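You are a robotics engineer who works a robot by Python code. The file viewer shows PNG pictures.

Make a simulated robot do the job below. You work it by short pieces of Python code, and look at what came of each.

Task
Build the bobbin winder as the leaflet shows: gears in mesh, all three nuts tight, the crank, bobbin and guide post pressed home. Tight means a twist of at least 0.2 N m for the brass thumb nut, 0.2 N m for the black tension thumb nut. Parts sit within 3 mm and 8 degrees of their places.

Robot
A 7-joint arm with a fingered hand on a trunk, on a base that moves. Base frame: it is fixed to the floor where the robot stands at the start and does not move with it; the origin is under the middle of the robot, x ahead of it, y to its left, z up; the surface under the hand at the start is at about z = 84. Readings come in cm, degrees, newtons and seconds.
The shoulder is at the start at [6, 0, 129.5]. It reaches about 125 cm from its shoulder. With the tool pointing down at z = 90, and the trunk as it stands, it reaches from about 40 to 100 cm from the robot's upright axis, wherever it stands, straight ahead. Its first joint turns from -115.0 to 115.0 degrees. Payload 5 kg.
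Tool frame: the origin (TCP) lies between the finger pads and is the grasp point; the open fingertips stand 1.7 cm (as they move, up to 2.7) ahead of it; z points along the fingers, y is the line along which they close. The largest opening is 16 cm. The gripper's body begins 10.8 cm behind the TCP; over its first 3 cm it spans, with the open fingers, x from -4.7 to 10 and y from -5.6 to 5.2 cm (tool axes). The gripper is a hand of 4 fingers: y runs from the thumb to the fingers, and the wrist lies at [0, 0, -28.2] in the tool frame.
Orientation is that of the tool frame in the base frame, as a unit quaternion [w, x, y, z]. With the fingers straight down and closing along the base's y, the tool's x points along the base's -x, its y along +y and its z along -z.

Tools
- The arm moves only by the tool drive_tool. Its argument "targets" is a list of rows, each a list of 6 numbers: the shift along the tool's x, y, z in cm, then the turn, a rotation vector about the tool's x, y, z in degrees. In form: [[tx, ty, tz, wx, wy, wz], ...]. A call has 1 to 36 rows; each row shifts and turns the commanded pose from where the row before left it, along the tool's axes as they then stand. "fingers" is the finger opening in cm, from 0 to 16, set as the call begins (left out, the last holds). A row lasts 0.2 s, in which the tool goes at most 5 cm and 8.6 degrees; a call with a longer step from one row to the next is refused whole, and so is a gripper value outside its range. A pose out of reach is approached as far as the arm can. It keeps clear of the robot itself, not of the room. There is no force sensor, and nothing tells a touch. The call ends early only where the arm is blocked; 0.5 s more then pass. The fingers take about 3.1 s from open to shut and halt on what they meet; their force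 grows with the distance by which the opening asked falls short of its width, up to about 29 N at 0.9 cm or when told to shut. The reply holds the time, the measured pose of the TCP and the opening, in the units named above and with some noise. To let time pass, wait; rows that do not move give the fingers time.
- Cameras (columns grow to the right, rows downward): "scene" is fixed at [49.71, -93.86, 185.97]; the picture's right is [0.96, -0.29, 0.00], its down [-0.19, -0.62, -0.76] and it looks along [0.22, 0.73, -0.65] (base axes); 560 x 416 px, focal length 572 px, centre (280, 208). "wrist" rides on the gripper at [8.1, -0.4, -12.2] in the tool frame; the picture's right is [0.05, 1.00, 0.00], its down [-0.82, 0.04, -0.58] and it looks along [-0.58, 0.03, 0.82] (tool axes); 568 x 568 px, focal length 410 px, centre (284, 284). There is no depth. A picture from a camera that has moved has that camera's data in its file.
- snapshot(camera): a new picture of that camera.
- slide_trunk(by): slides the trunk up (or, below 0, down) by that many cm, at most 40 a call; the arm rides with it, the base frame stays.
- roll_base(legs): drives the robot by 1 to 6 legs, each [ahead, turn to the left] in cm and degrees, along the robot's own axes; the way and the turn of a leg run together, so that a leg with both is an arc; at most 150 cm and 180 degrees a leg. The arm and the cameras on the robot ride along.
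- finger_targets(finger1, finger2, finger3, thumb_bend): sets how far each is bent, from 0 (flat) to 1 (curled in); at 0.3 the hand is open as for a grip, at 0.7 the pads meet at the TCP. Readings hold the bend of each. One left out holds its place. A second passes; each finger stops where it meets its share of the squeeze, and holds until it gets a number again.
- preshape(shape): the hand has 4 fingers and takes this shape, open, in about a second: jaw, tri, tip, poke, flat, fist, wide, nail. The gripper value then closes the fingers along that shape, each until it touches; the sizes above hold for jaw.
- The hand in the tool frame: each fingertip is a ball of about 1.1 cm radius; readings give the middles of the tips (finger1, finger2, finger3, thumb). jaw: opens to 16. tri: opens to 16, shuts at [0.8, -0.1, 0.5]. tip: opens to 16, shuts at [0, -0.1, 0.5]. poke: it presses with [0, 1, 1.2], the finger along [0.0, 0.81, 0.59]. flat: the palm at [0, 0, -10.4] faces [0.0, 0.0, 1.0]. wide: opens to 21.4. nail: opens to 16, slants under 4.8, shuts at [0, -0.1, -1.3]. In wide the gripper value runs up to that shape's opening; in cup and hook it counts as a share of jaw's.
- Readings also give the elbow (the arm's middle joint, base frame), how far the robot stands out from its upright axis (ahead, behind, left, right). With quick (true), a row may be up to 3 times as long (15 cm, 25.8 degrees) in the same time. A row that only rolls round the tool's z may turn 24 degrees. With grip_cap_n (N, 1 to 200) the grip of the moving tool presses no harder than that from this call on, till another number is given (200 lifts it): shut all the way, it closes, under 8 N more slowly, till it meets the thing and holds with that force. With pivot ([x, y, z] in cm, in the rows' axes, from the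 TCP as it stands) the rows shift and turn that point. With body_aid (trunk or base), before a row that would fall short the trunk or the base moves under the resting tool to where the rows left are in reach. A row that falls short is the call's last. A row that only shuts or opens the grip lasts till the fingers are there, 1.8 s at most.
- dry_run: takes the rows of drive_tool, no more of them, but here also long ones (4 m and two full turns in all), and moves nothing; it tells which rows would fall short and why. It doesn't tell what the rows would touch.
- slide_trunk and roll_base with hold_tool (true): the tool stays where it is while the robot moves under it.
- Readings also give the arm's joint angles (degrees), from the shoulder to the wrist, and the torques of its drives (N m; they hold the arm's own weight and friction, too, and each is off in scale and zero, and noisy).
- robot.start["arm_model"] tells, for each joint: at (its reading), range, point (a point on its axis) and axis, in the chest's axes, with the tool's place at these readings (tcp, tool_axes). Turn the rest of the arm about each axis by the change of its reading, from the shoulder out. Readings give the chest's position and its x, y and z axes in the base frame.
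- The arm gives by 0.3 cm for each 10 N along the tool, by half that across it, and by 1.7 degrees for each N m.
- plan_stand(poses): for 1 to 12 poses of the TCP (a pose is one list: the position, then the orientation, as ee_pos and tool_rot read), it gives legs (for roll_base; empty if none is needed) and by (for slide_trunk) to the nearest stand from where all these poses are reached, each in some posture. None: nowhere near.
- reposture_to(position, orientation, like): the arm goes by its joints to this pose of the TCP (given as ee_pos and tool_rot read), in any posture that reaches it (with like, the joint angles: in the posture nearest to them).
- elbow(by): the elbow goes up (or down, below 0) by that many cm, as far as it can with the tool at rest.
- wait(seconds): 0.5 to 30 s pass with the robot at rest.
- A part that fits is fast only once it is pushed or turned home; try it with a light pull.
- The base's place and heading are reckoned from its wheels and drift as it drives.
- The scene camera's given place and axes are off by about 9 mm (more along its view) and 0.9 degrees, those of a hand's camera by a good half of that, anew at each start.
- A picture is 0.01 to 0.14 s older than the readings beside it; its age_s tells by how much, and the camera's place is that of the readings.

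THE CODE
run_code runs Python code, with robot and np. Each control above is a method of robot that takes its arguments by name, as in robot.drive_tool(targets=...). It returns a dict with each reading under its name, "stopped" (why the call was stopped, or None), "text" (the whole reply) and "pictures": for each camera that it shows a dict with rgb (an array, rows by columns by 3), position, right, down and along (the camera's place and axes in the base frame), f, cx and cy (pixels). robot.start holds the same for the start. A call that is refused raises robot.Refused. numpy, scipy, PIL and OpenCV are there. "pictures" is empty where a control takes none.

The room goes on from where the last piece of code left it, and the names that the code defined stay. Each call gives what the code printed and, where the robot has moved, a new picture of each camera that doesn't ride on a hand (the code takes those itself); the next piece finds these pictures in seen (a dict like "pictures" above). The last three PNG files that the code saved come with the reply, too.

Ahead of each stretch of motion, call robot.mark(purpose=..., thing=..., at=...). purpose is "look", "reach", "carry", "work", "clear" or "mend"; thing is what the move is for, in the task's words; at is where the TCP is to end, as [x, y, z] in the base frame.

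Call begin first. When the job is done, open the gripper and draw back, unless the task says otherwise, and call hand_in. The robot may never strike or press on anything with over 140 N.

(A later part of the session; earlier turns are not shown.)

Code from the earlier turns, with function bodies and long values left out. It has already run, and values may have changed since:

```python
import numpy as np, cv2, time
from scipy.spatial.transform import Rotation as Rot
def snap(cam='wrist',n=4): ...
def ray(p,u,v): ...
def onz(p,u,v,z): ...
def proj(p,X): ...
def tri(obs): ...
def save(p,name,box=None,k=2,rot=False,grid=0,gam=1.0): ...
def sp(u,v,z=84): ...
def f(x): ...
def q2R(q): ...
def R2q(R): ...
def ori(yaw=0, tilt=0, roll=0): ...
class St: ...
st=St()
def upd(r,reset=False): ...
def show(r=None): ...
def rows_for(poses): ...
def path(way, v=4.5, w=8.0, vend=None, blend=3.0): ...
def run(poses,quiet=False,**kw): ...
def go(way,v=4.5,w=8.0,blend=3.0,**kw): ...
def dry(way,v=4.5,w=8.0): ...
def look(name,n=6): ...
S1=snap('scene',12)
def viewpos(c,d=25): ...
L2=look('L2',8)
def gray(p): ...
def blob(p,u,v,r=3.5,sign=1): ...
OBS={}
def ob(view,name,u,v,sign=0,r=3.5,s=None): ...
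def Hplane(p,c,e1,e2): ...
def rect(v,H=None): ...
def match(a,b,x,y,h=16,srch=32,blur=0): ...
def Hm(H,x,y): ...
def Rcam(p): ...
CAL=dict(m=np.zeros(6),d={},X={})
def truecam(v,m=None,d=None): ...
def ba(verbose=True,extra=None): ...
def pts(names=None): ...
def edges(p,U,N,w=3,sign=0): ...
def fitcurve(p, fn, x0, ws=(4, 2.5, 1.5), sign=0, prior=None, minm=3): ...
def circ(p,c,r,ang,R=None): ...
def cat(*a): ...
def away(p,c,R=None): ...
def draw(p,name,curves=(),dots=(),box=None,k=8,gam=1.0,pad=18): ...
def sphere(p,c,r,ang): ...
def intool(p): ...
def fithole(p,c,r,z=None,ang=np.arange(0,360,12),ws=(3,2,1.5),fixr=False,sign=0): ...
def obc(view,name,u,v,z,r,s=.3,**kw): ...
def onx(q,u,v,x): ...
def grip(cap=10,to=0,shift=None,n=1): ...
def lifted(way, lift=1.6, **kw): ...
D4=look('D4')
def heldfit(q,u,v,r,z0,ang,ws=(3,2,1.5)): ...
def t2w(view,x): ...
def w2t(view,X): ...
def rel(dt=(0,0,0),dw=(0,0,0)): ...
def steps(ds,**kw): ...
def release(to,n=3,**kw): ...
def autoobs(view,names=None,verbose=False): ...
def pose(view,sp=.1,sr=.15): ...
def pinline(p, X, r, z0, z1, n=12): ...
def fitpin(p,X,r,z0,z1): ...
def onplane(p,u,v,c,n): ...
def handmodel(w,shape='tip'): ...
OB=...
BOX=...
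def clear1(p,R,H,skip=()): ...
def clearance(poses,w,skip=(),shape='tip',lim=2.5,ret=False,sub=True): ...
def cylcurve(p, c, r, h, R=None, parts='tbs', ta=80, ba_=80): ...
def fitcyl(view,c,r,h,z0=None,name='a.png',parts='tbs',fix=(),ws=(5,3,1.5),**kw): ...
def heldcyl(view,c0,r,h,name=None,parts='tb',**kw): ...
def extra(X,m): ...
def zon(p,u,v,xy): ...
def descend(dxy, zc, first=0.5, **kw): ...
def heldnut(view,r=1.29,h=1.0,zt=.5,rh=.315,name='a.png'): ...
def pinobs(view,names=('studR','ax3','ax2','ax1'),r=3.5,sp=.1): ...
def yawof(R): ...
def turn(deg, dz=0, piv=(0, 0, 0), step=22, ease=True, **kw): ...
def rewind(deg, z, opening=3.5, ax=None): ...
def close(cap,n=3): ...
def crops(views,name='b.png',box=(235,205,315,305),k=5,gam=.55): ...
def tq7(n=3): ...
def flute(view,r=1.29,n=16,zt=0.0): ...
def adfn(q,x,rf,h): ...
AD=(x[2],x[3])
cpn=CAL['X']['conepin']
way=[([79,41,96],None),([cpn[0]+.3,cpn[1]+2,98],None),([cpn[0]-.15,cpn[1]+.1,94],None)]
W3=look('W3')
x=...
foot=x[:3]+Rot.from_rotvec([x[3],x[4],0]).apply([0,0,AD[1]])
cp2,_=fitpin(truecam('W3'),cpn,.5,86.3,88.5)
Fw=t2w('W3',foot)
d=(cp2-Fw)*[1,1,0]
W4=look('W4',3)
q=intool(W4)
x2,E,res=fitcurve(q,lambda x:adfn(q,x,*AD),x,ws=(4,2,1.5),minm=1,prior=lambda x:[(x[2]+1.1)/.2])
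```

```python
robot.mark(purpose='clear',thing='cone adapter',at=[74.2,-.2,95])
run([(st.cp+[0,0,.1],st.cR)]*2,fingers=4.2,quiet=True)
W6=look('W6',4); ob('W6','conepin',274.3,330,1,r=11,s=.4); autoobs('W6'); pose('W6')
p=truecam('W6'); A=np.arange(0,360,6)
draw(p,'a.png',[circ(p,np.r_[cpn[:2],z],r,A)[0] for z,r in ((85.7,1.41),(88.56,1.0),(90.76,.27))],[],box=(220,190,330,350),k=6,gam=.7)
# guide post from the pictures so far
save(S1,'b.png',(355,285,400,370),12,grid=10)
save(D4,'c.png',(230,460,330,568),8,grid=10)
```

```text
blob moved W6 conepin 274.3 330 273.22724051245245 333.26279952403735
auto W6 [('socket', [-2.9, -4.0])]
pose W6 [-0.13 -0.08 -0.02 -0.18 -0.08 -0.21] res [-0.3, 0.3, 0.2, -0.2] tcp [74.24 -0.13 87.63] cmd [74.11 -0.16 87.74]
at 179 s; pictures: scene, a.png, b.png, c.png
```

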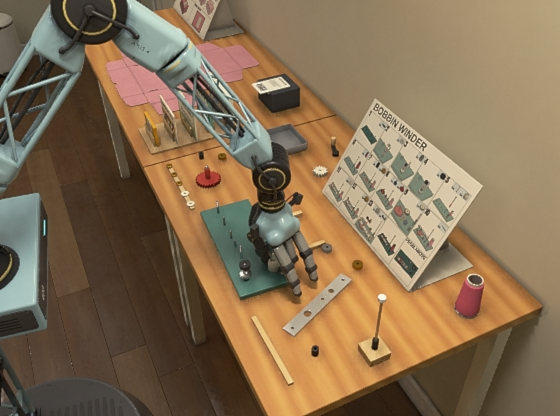

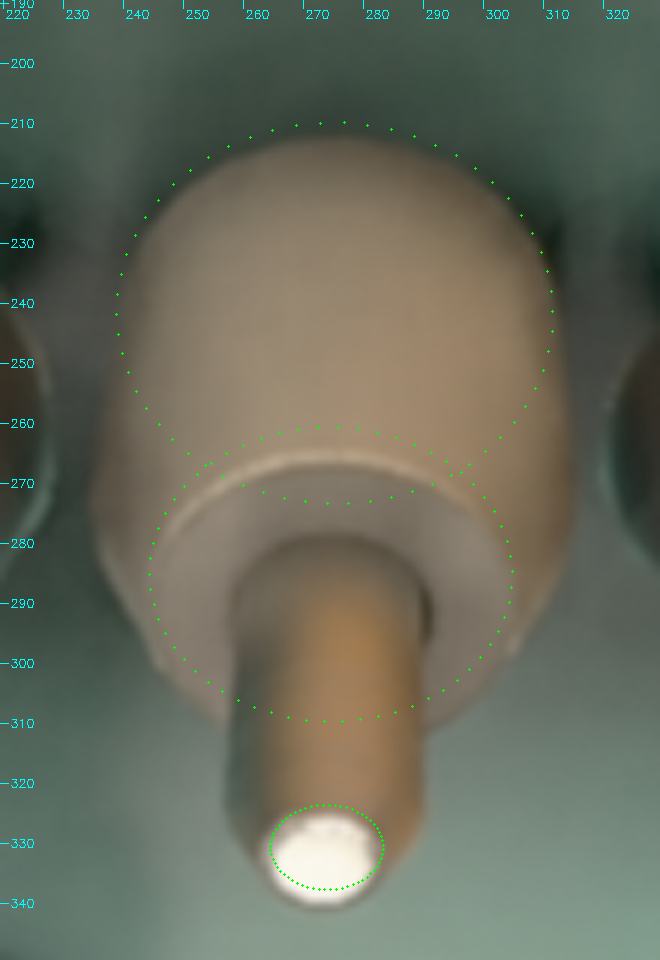

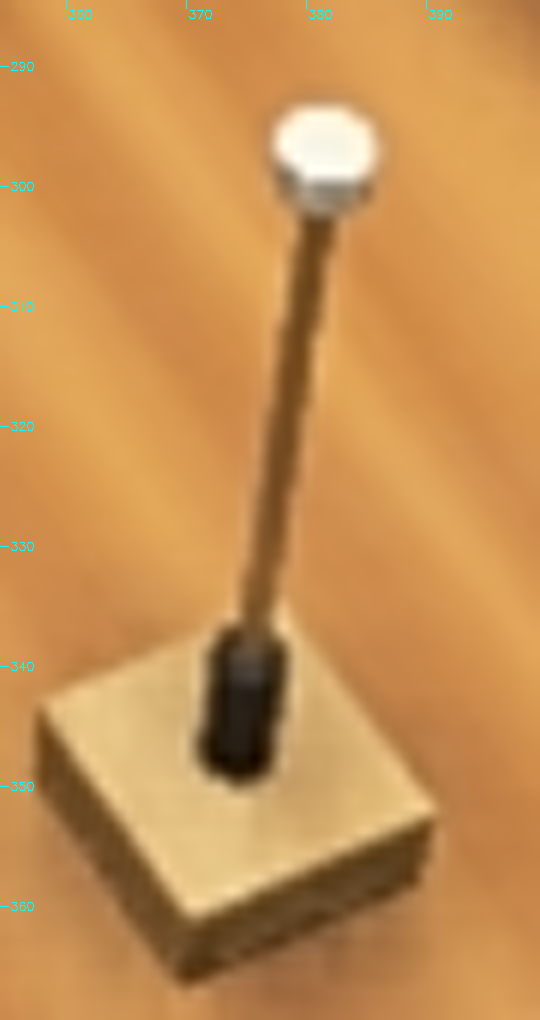

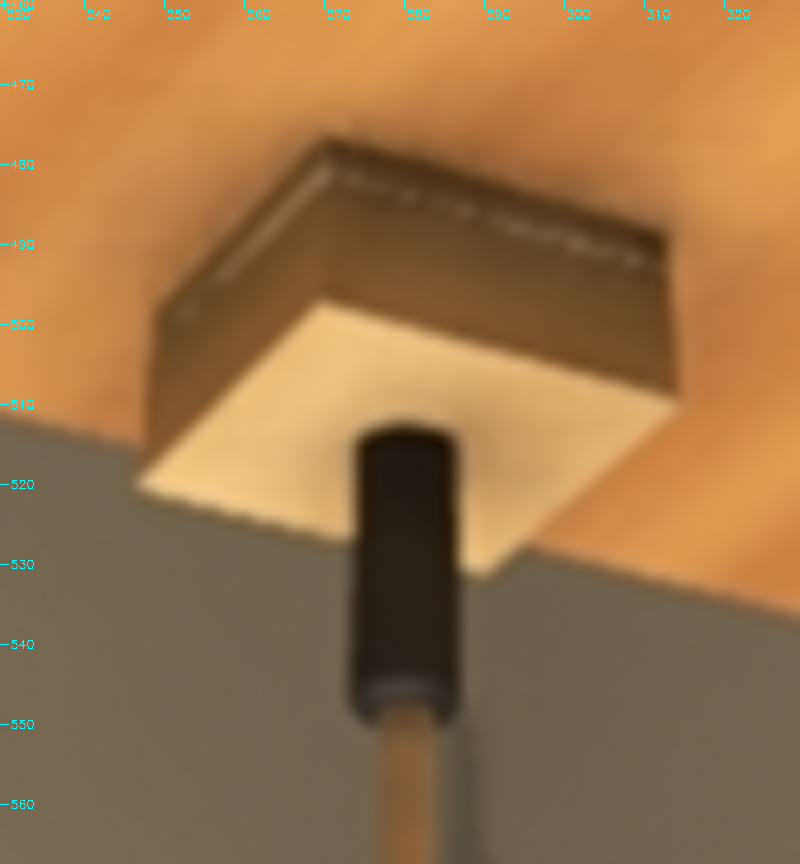

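```python
OB['adapter']=(cpn[0],cpn[1],1.41,88.7)
ps_=truecam('S');pd=truecam('D4')
F,e1=tri([(ps_,374.3,347.3),(pd,280.3,515)]); T_,e2=tri([(ps_,375,338.6),(pd,280,547)]); print(F,e1,T_,e2)
PO=(F+T_)/2; zk=zon(ps_,381.5,296.4,PO); print('knob top',zk,onz(ps_,381.5,296.4,zk), 'knob dia',np.linalg.norm(onz(ps_,377.3,296.4,zk)-onz(ps_,385.8,296.4,zk)))
print('rod',np.linalg.norm(onz(pd,277,560,91)-onz(pd,284.2,560,91)),'sleeve',np.linalg.norm(onz(pd,273.3,547,T_[2])-onz(pd,287,547,T_[2])))
print('block',[onz(pd,u,v,F[2]) for u,v in ((269.5,497),(314.5,510),(290,531.5),(246.5,520))], zon(pd,270,477,onz(pd,269.5,497,F[2])))
a=L2['rgb'][::-1,::-1]; save(a,'a.png',(340,45,420,200),7)
```

```text
[ 87.64 -29.05  86.25] [0.020994912865538867, 0.020994912865522342] [ 87.55 -28.98  89.17] [0.009098383156061773, 0.009098383156070766]
knob top 102.32401097535285 [ 87.61 -29.03 102.32] knob dia 1.619380118938432
rod 0.6255622879126348 sleeve 1.279174428249661
block [array([ 84.71, -26.85,  86.25]), array([ 89.7 , -26.25,  86.25]), array([ 90.52, -31.27,  86.25]), array([ 85.48, -31.89,  86.25])] 84.28804763046324
at 179 s; pictures: a.png
```

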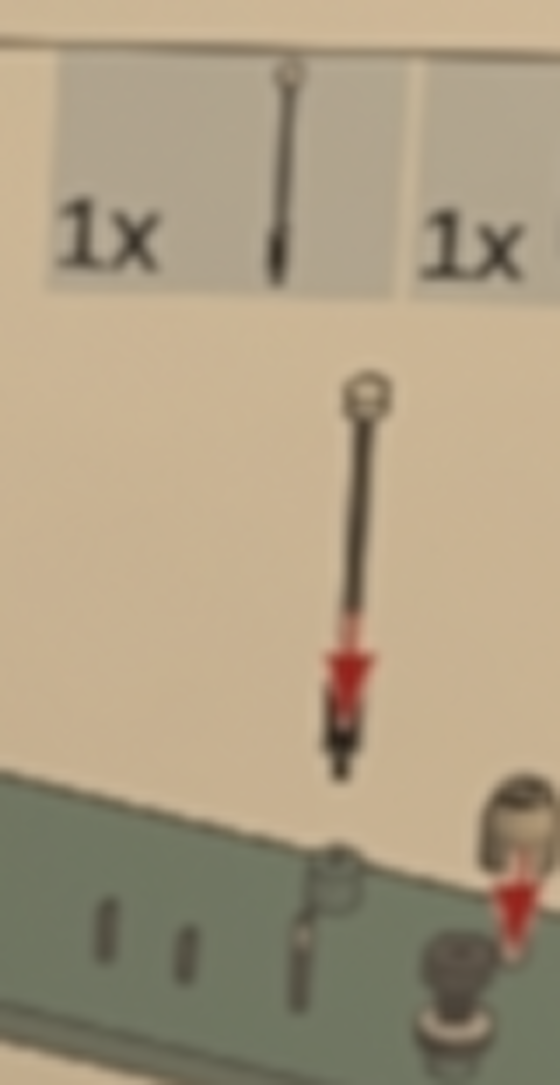

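```python
OB['post']=(87.6,-29.02,.8,102.35); BOX['postblock']=([87.6,-29.05],[2.55,2.55],8,86.25)
YP=-70
way=[(st.cp+[0,0,6.5],None),([79,-12,107],ori(-110)),([87.45,-28.9,108],ori(YP)),([87.45,-28.9,105.5],None)]
clearance(path(way)[2:],4.0,lim=2); dry(way)
robot.mark(purpose='reach',thing='guide post',at=[87.6,-29,102.3])
go(way)
P1=look('P1'); save(P1,'a.png',k=2,grid=50); save(P1,'b.png',(230,100,330,280),6,grid=10,gam=.8)
```

```text
clear 12 []
14 every row is in reach
fingertips at the last pose, as now bent (base frame): [[96.2, -22.7, 105.3], [90.1, -28.0, 104.7], [98.4, -28.2, 105.3], [84.7, -30.0, 105.0]]
t 182.4 p [87.5, -28.9, 105.4] cmd-p [-0.05  0.    0.1 ] dR [0.38 0.15 0.05] grip 4.16 stopped None
  j [21.2, 41.1, 0.1, 74.3, -0.2, 64.4, -41.1] tq [-3.48, -47.5, 0.26, -15.74, 0.0, -0.35, -0.51]
at 182 s; pictures: scene, a.png, b.png
```

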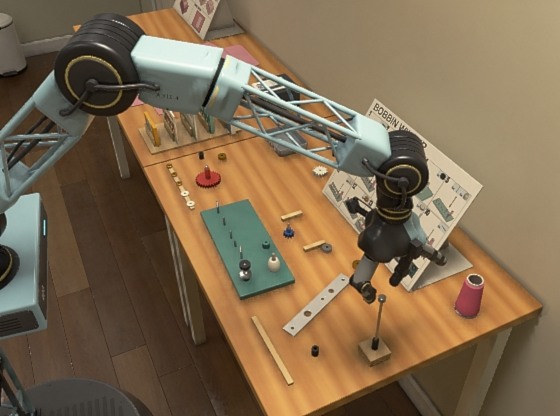

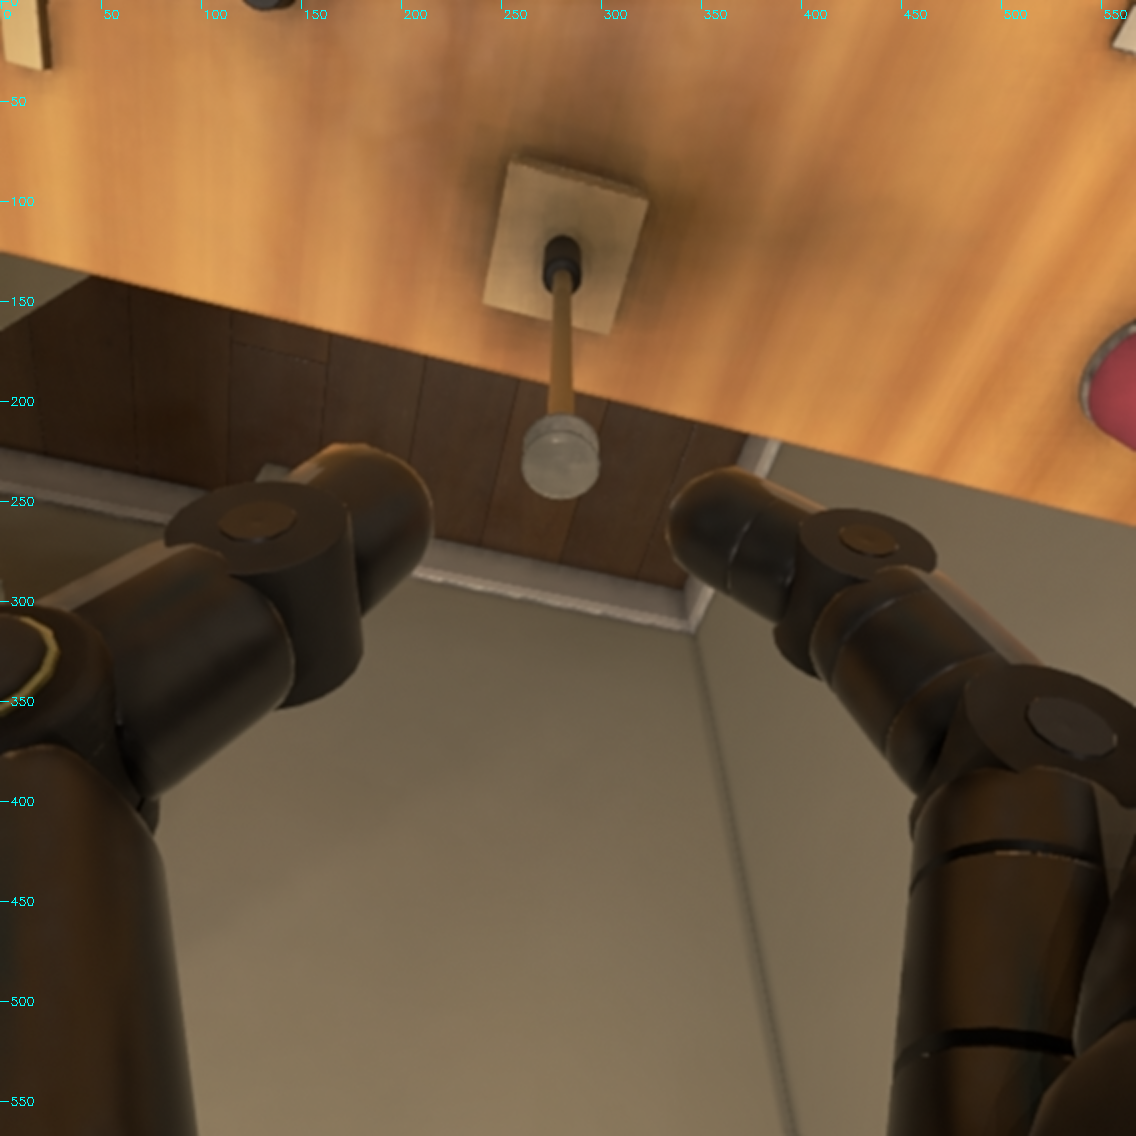

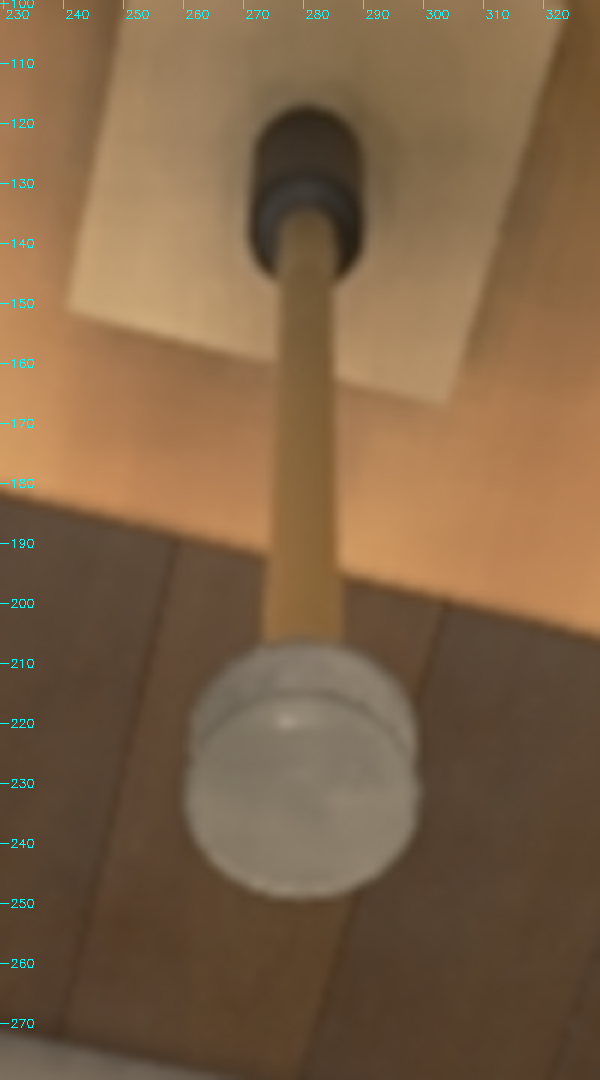

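```python
p=truecam('P1'); C,rr,E,res=fithole(p,onz(p,279.8,232,102.3),.8,ang=away(p,[87.6,-29,102])+np.arange(-100,101,8)); uv=proj(p,C)
K,e_=tri([(p,*uv),(ps_,381.5,296.4)]); print(K,e_,rr)
x=fitcyl('P1',K,.8,.8,z0=K[2]-.8,parts='tb',name=None,ws=(3,2,1.5)); 
xs=fitcyl('P1',[87.6,-29.02],.63,3,z0=86.25,parts='bs',name=None,ws=(3,2,1.5),fix='h')
d=np.r_[K[:2],K[2]-.42]-t2w('P1',[0,0,.5]); print(d)
descend(d*.8,st.cp[2]+d[2]+.05,fingers=3.0)
P2=look('P2'); q=intool(P2); C,rr,E,res=fithole(q,onz(q,275,268,.08),.8,ang=180+np.arange(-100,101,8),ws=(6,3,1.5)); print(C,rr,res,proj(q,C))
draw(P2,'a.png',[],[E],box=(210,110,340,320),k=6,gam=.8)
```

```text
[ 87.63 -29.01 102.3 ] [0.011192299710721132, 0.011192299710722681] 0.7962387326541674
cyl P1 [87.658, -29.046, 0.811, 0.704] res 0.09
cyl P1 [87.623, -29.034, 0.666, 3.0] res 0.05
[ 0.18 -0.05 -2.87]
t 183.8 p [87.57, -29.01, 102.39] cmd-p [0.02 0.07 0.29] dR [0.38 0.15 0.05] grip 3.14 stopped None
  j [21.2, 42.5, 0.1, 75.3, -0.3, 61.9, -41.0] tq [-3.78, -48.36, 1.01, -15.76, 0.22, -0.42, -0.52]
[0.04 0.02 0.08] 0.7932281474507527 0.11460655734638342 [275.61 267.63]
at 184 s; pictures: scene, a.png
```

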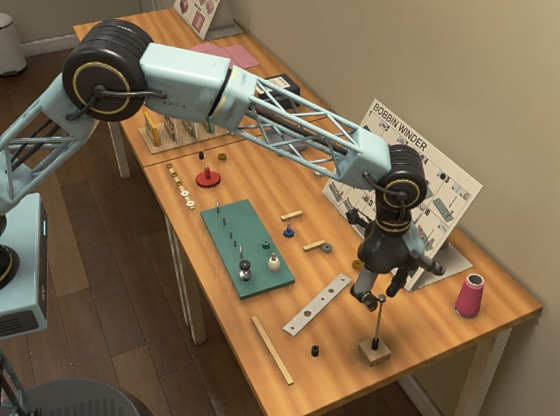

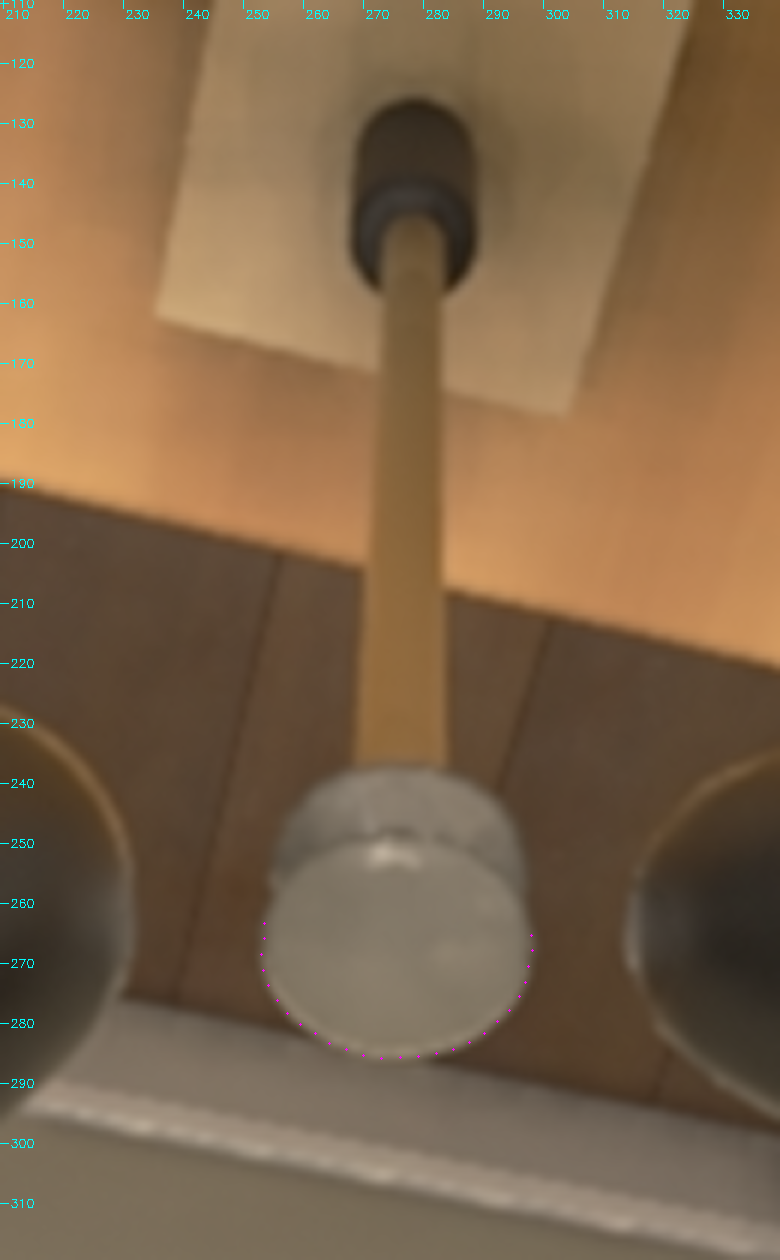

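```python
Rq=ori(YP,0,2.6); pc=st.cp+st.cR.apply([0,0,.5])
run([(pc-Rq.apply([0,0,.5]),Rq)]*6,fingers=0,grip_cap_n=9)
P3=look('P3',3)
robot.mark(purpose='carry',thing='guide post',at=[74.5,7.6,103.5])
steps([[0,0,.25],[0,0,.4],[0,0,.5],[0,0,.6],[0,0,.6],[0,0,.4]])
P4=look('P4',4); crops(['P3','P4'],'a.png',box=(220,110,330,320),k=6,gam=.8)
```

```text
t 185.5 p [87.68, -29.08, 102.36] cmd-p [-0.11  0.13  0.32] dR [0.18 0.15 0.12] grip 1.28 stopped None
  j [22.6, 41.6, 1.1, 77.2, 1.2, 59.2, -42.3] tq [-4.52, -47.28, 0.6, -16.34, -0.07, -0.25, -0.53]
t 187.2 p [87.67, -29.02, 105.2] cmd-p [-0.1   0.07  0.23] dR [0.18 0.15 0.12] grip 1.28 stopped None
  j [22.5, 40.2, 1.1, 75.9, 1.2, 61.8, -42.2] tq [-3.29, -47.23, 1.31, -16.64, 0.0, -0.36, -0.55]
at 187 s; pictures: scene, a.png
```

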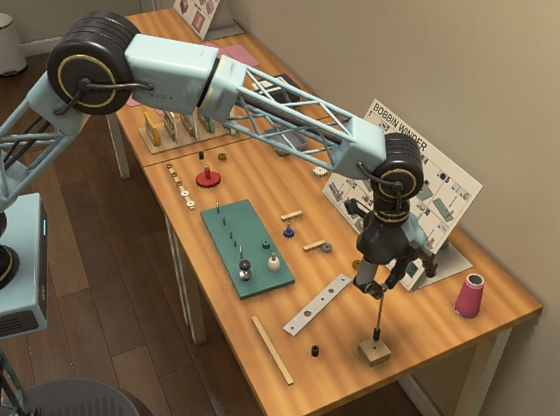

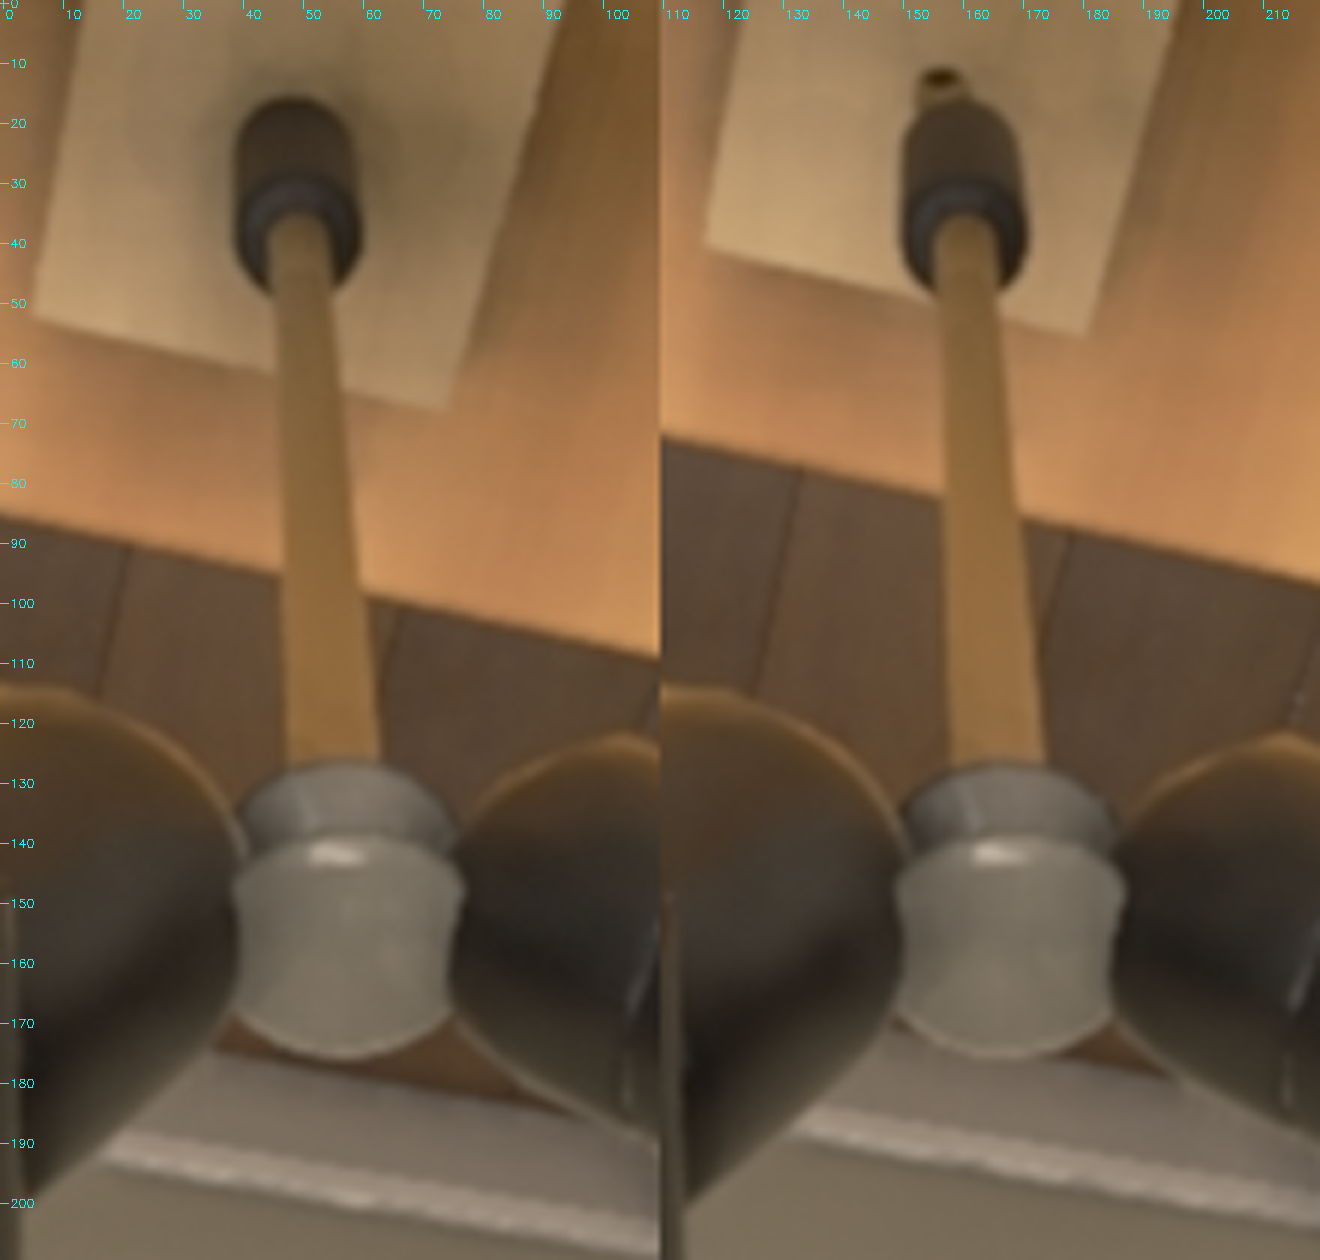

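```python
del OB['post']; so=CAL['X']['socket']
go([(st.cp+[0,0,4.5],None),([80,4,110.3],None),([so[0]-.1,so[1]+.05,109.8],None),([so[0]-.1,so[1]+.05,108.2],None)],v=2.6,blend=2)
P5=look('P5'); save(P5,'a.png',k=2,grid=50); save(P5,'b.png',(235,95,305,175),12,grid=10,gam=.8)
```

```text
t 191.4 p [74.42, 7.61, 107.9] cmd-p [-0.02  0.07  0.3 ] dR [0.18 0.15 0.12] grip 1.27 stopped None
  j [-2.6, 19.5, 5.2, 107.2, -1.6, 50.8, -11.5] tq [-3.38, -31.37, 2.09, -15.05, 0.11, -0.27, -0.7]
at 191 s; pictures: scene, a.png, b.png
```

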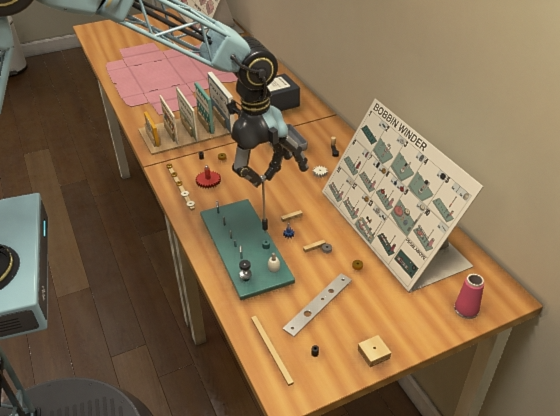

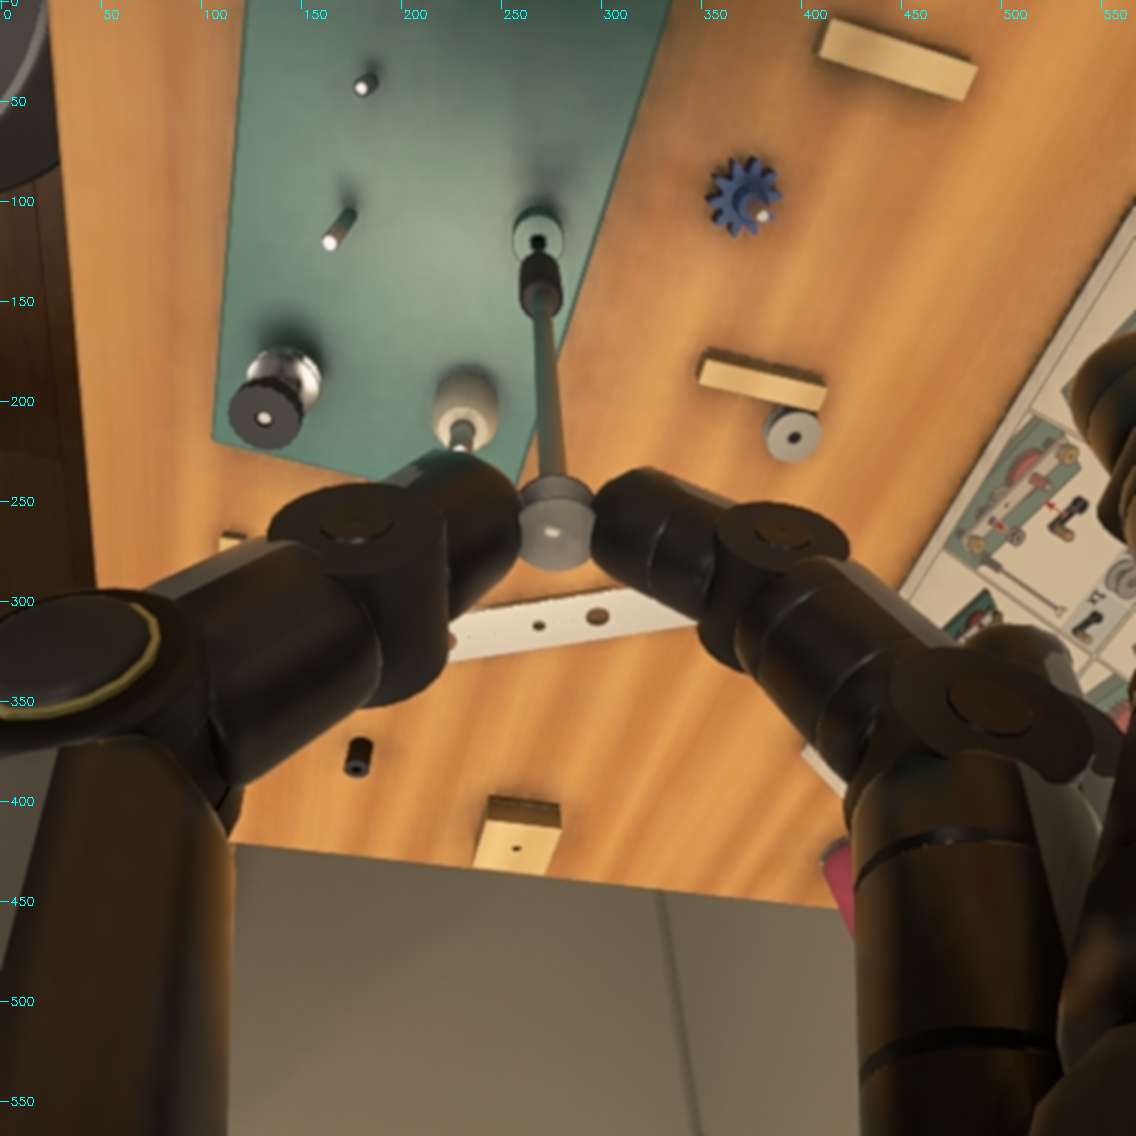

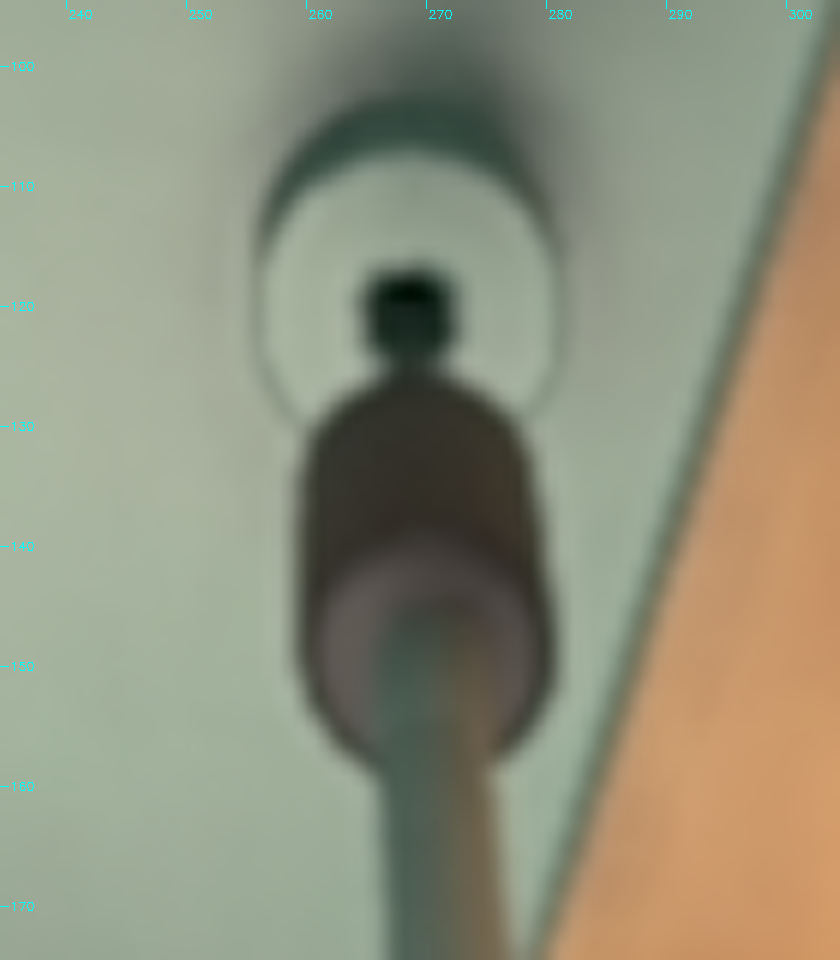

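```python
def postfit(view):
    p=truecam(view); q=intool(p); kz=.12
    C,rr,E,res=fithole(q,onz(q,275.3,267.3,kz),.8,ang=180+np.arange(-50,51,5),fixr=True,ws=(3,2,1.5)); Kw=t2w(view,C)
    def fn(x):
        ft=np.array([x[0],x[1],Kw[2]-16.05]); ax=(Kw-ft)/np.linalg.norm(Kw-ft); R=Rot.from_rotvec(np.cross([0,0,1],ax))
        return cylcurve(p,ft,x[2],3.0,R,parts='bs',ba_=72)
    x,E,res=fitcurve(p,fn,[*Kw[:2],.666],ws=(4,2,1.5),prior=lambda x:[(x[2]-.666)*30])
    ft=np.array([x[0],x[1],Kw[2]-16.05]); tip=ft+(ft-Kw)/16.05*1.5; print(view,'knob',Kw,'foot',ft,'r',round(x[2],3),'tip',tip,'res',round(res,2)); return Kw,ft,tip
postfit('P2');postfit('P3')
autoobs('P5'); ob('P5','tstud',132,209,1,r=4);ob('P5','studR',165,121.3,1,r=4);ob('P5','ax3',181,43.5,1,r=4); ob('P5','blue',381.3,107.7,1,r=3,s=.6); ob('P5','bobbin',397.3,218.7,-1,r=4,s=.6)
OBS[('P5','socket')]=(268.6,120.2,.3); pose('P5'); Kw,ft,tip=postfit('P5'); print(so, onz(truecam('P5'),268.6,120.2,so[2]))
```

```text
P2 knob [ 87.51 -28.91 102.36] foot [ 87.53 -28.97  86.31] r 0.671 tip [ 87.53 -28.98  84.81] res 0.06
P3 knob [ 87.69 -29.05 102.3 ] foot [ 87.72 -29.04  86.25] r 0.672 tip [ 87.72 -29.04  84.75] res 0.06
auto P5 [('socket', [-0.4, -1.8]), ('plBl', [0.1, -1.3]), ('plId', [-0.0, -1.2])]
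pose P5 [ 0.06 -0.11  0.03 -0.05 -0.02 -0.05] res [0.1, 0.7, -0.1, -0.0, 0.0, -0.0, 0.2, 0.0, -0.1, -0.1, -0.1, -0.2, -0.2, 0.1, -0.0, -0.2] tcp [ 74.27   7.66 107.96] cmd [ 74.4    7.68 108.2 ]
P5 knob [ 74.33   7.74 107.84] foot [74.42  7.71 91.79] r 0.675 tip [74.42  7.71 90.29] res 0.05
[74.5   7.63 87.42] [74.48  7.67 87.42]
at 191 s; pictures: none, as the robot has not moved
```

```python
descend([.05,-.04],st.cp[2]-2.55)
P6=look('P6'); ob('P6','tstud',*blob(P6,*proj(truecam('P6'),CAL['X']['tstud']),5),s=.3); pinobs('P6',('studR','ax3'),r=4); autoobs('P6',['plBl','plId'])
p=truecam('P6'); C,rr,E,res=fithole(p,so,1.0,ang=away(p,so)+180+np.arange(-80,81,8),sign=1,ws=(3,2,1.5)); 
p5=truecam('P5'); C5,rr5,E,res=fithole(p5,so,1.0,ang=away(p5,so)+180+np.arange(-80,81,8),sign=-1,ws=(3,2,1.5)); print('ref',C5-so,rr5)
pose('P6'); p=truecam('P6'); C,rr,E,res=fithole(p,so,rr5,ang=away(p,so)+180+np.arange(-80,81,8),sign=-1,ws=(3,2,1.5),fixr=True); print(C-so,rr)
Kw,ft,tip=postfit('P6'); print(tip-so); save(P6,'b.png',(235,95,305,175),10,grid=10,gam=.8)
```

```text
t 192.7 p [74.48, 7.54, 105.17] cmd-p [-0.03  0.1   0.48] dR [0.12 0.05 0.05] grip 1.27 stopped None
  j [-2.6, 21.3, 5.1, 108.2, -1.8, 47.9, -11.4] tq [-3.97, -35.09, 1.69, -14.46, -0.12, -0.54, -0.62]
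pose P6 [ 0.06 -0.03 -0.01 -0.01 -0.03  0.06] res [0.1, 0.0, -0.0, 0.0, -0.1, 0.0] tcp [ 74.48   7.56 105.34] cmd [ 74.45   7.64 105.65]
auto P6 [('plBl', [0.2, -0.2]), ('plId', [0.1, -0.1])]
ref [-0.03  0.05  0.  ] 0.9097372153712452
pose P6 [ 0.06 -0.03 -0.01 -0.03 -0.03  0.03] res [0.1, 0.0, -0.0, -0.0, -0.2, -0.0, -0.1, 0.1, 0.0, -0.0] tcp [ 74.48   7.56 105.34] cmd [ 74.45   7.64 105.65]
[-0.02  0.04  0.  ] 0.9097372153712452
P6 knob [ 74.54   7.63 105.22] foot [74.62  7.6  89.17] r 0.665 tip [74.63  7.59 87.67] res 0.09
[ 0.12 -0.04  0.25]
at 193 s; pictures: scene, b.png
```

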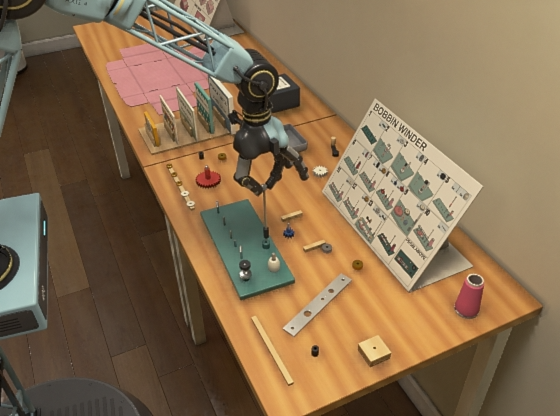

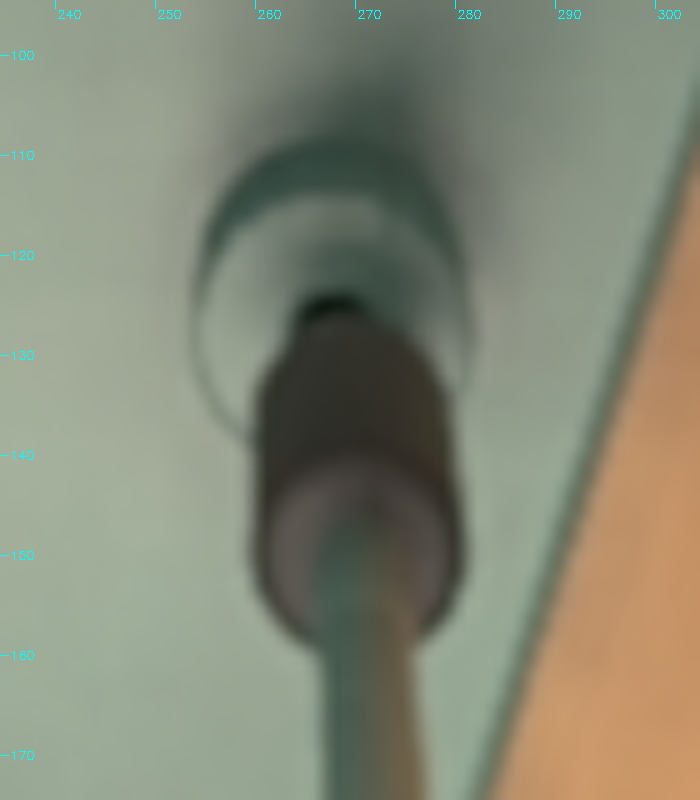

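```python
robot.mark(purpose='work',thing='guide post',at=[74.5,7.6,103.5])
steps([[-.07,.03,0],[0,0,-.12],[0,0,-.15],[0,0,-.2],[0,0,-.2],[0,0,-.15]])
P7=look('P7'); ob('P7','tstud',*blob(P7,*proj(truecam('P7'),CAL['X']['tstud']),5),s=.3); pinobs('P7',('studR','ax3'),r=4)
Kw,ft,tip=postfit('P7'); print(tip-so); crops(['P6','P7'],'a.png',box=(220,100,330,320),k=6,gam=.8)
```

```text
t 194.2 p [74.64, 7.45, 104.45] cmd-p [-0.26  0.22  0.38] dR [0.02 0.12 0.12] grip 1.27 stopped None
  j [-2.6, 21.7, 5.1, 108.8, -1.9, 46.9, -11.3] tq [-3.78, -32.83, 1.3, -13.52, 0.05, -0.53, -0.64]
pose P7 [-0.01  0.02  0.    0.02  0.01  0.03] res [0.0, -0.0, -0.0, 0.1, -0.1, -0.1] tcp [ 74.41   7.6  104.52] cmd [ 74.38   7.67 104.83]
P7 knob [ 74.47   7.68 104.4 ] foot [74.53  7.65 88.35] r 0.668 tip [74.54  7.65 86.85] res 0.07
[ 0.04  0.02 -0.56]
at 194 s; pictures: scene, a.png
```

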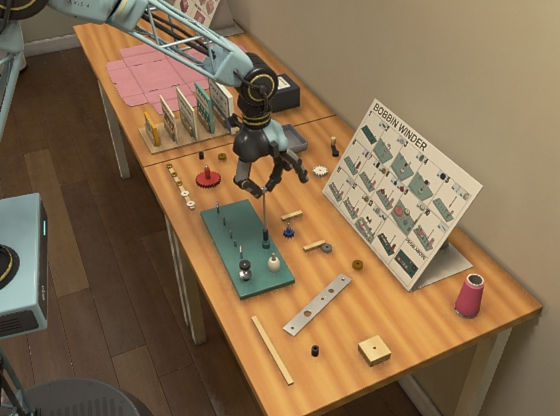

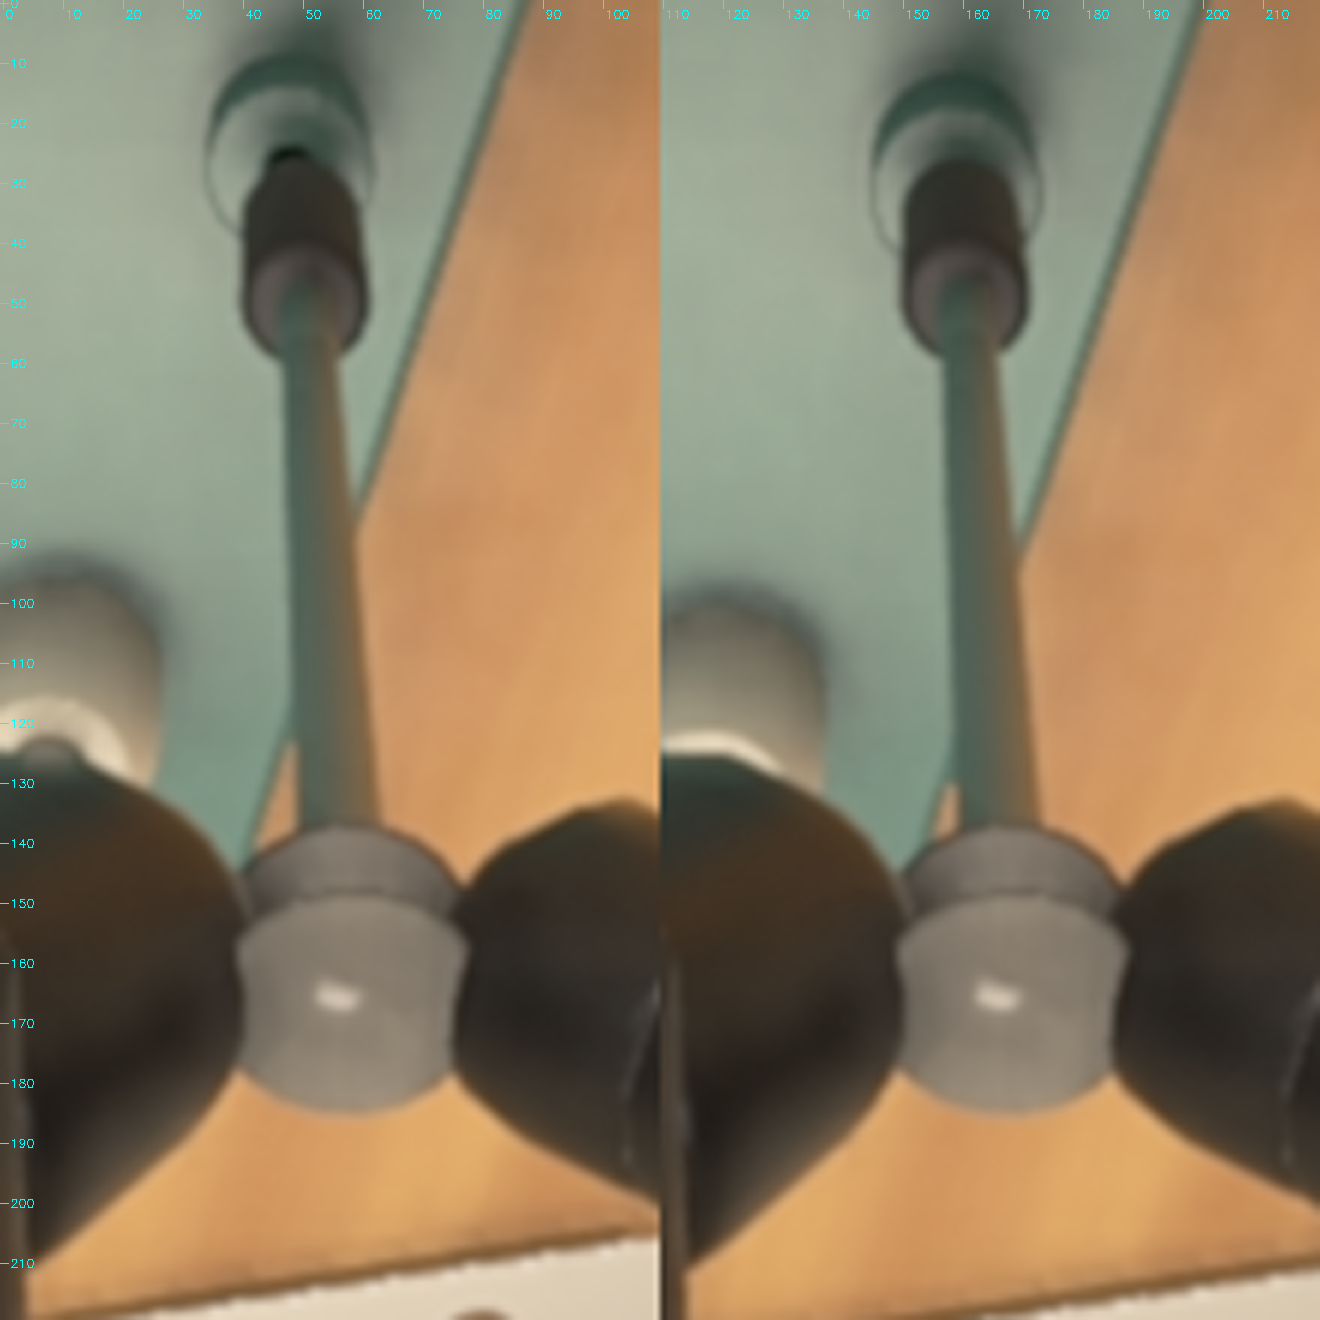

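```python
steps([[0,0,-.1],[0,0,-.2],[0,0,-.2],[0,0,-.2],[0,0,-.2],[0,0,-.1]],fingers=0,grip_cap_n=20)
def postlook(nm):
    P=look(nm); ob(nm,'tstud',*blob(P,*proj(truecam(nm),CAL['X']['tstud']),5),s=.3); pinobs(nm,('studR','ax3'),r=4); return postfit(nm)
postlook('P8'); crops(['P7','P8'],'a.png',box=(220,100,330,320),k=6,gam=.8)
```

```text
t 195.8 p [74.5, 7.58, 103.51] cmd-p [-0.12  0.09  0.32] dR [0.02 0.12 0.12] grip 1.28 stopped None
  j [-2.7, 22.4, 5.1, 109.2, -2.0, 45.8, -11.2] tq [-3.66, -33.25, 1.7, -13.87, -0.14, -0.35, -0.6]
pose P8 [ 0.09 -0.02  0.07 -0.02 -0.    0.11] res [0.1, 0.1, 0.0, 0.1, -0.1, -0.3] tcp [ 74.38   7.63 103.5 ] cmd [ 74.38   7.67 103.83]
P8 knob [ 74.49   7.66 103.39] foot [74.49  7.58 87.34] r 0.676 tip [74.49  7.57 85.84] res 0.07
at 196 s; pictures: scene, a.png
```

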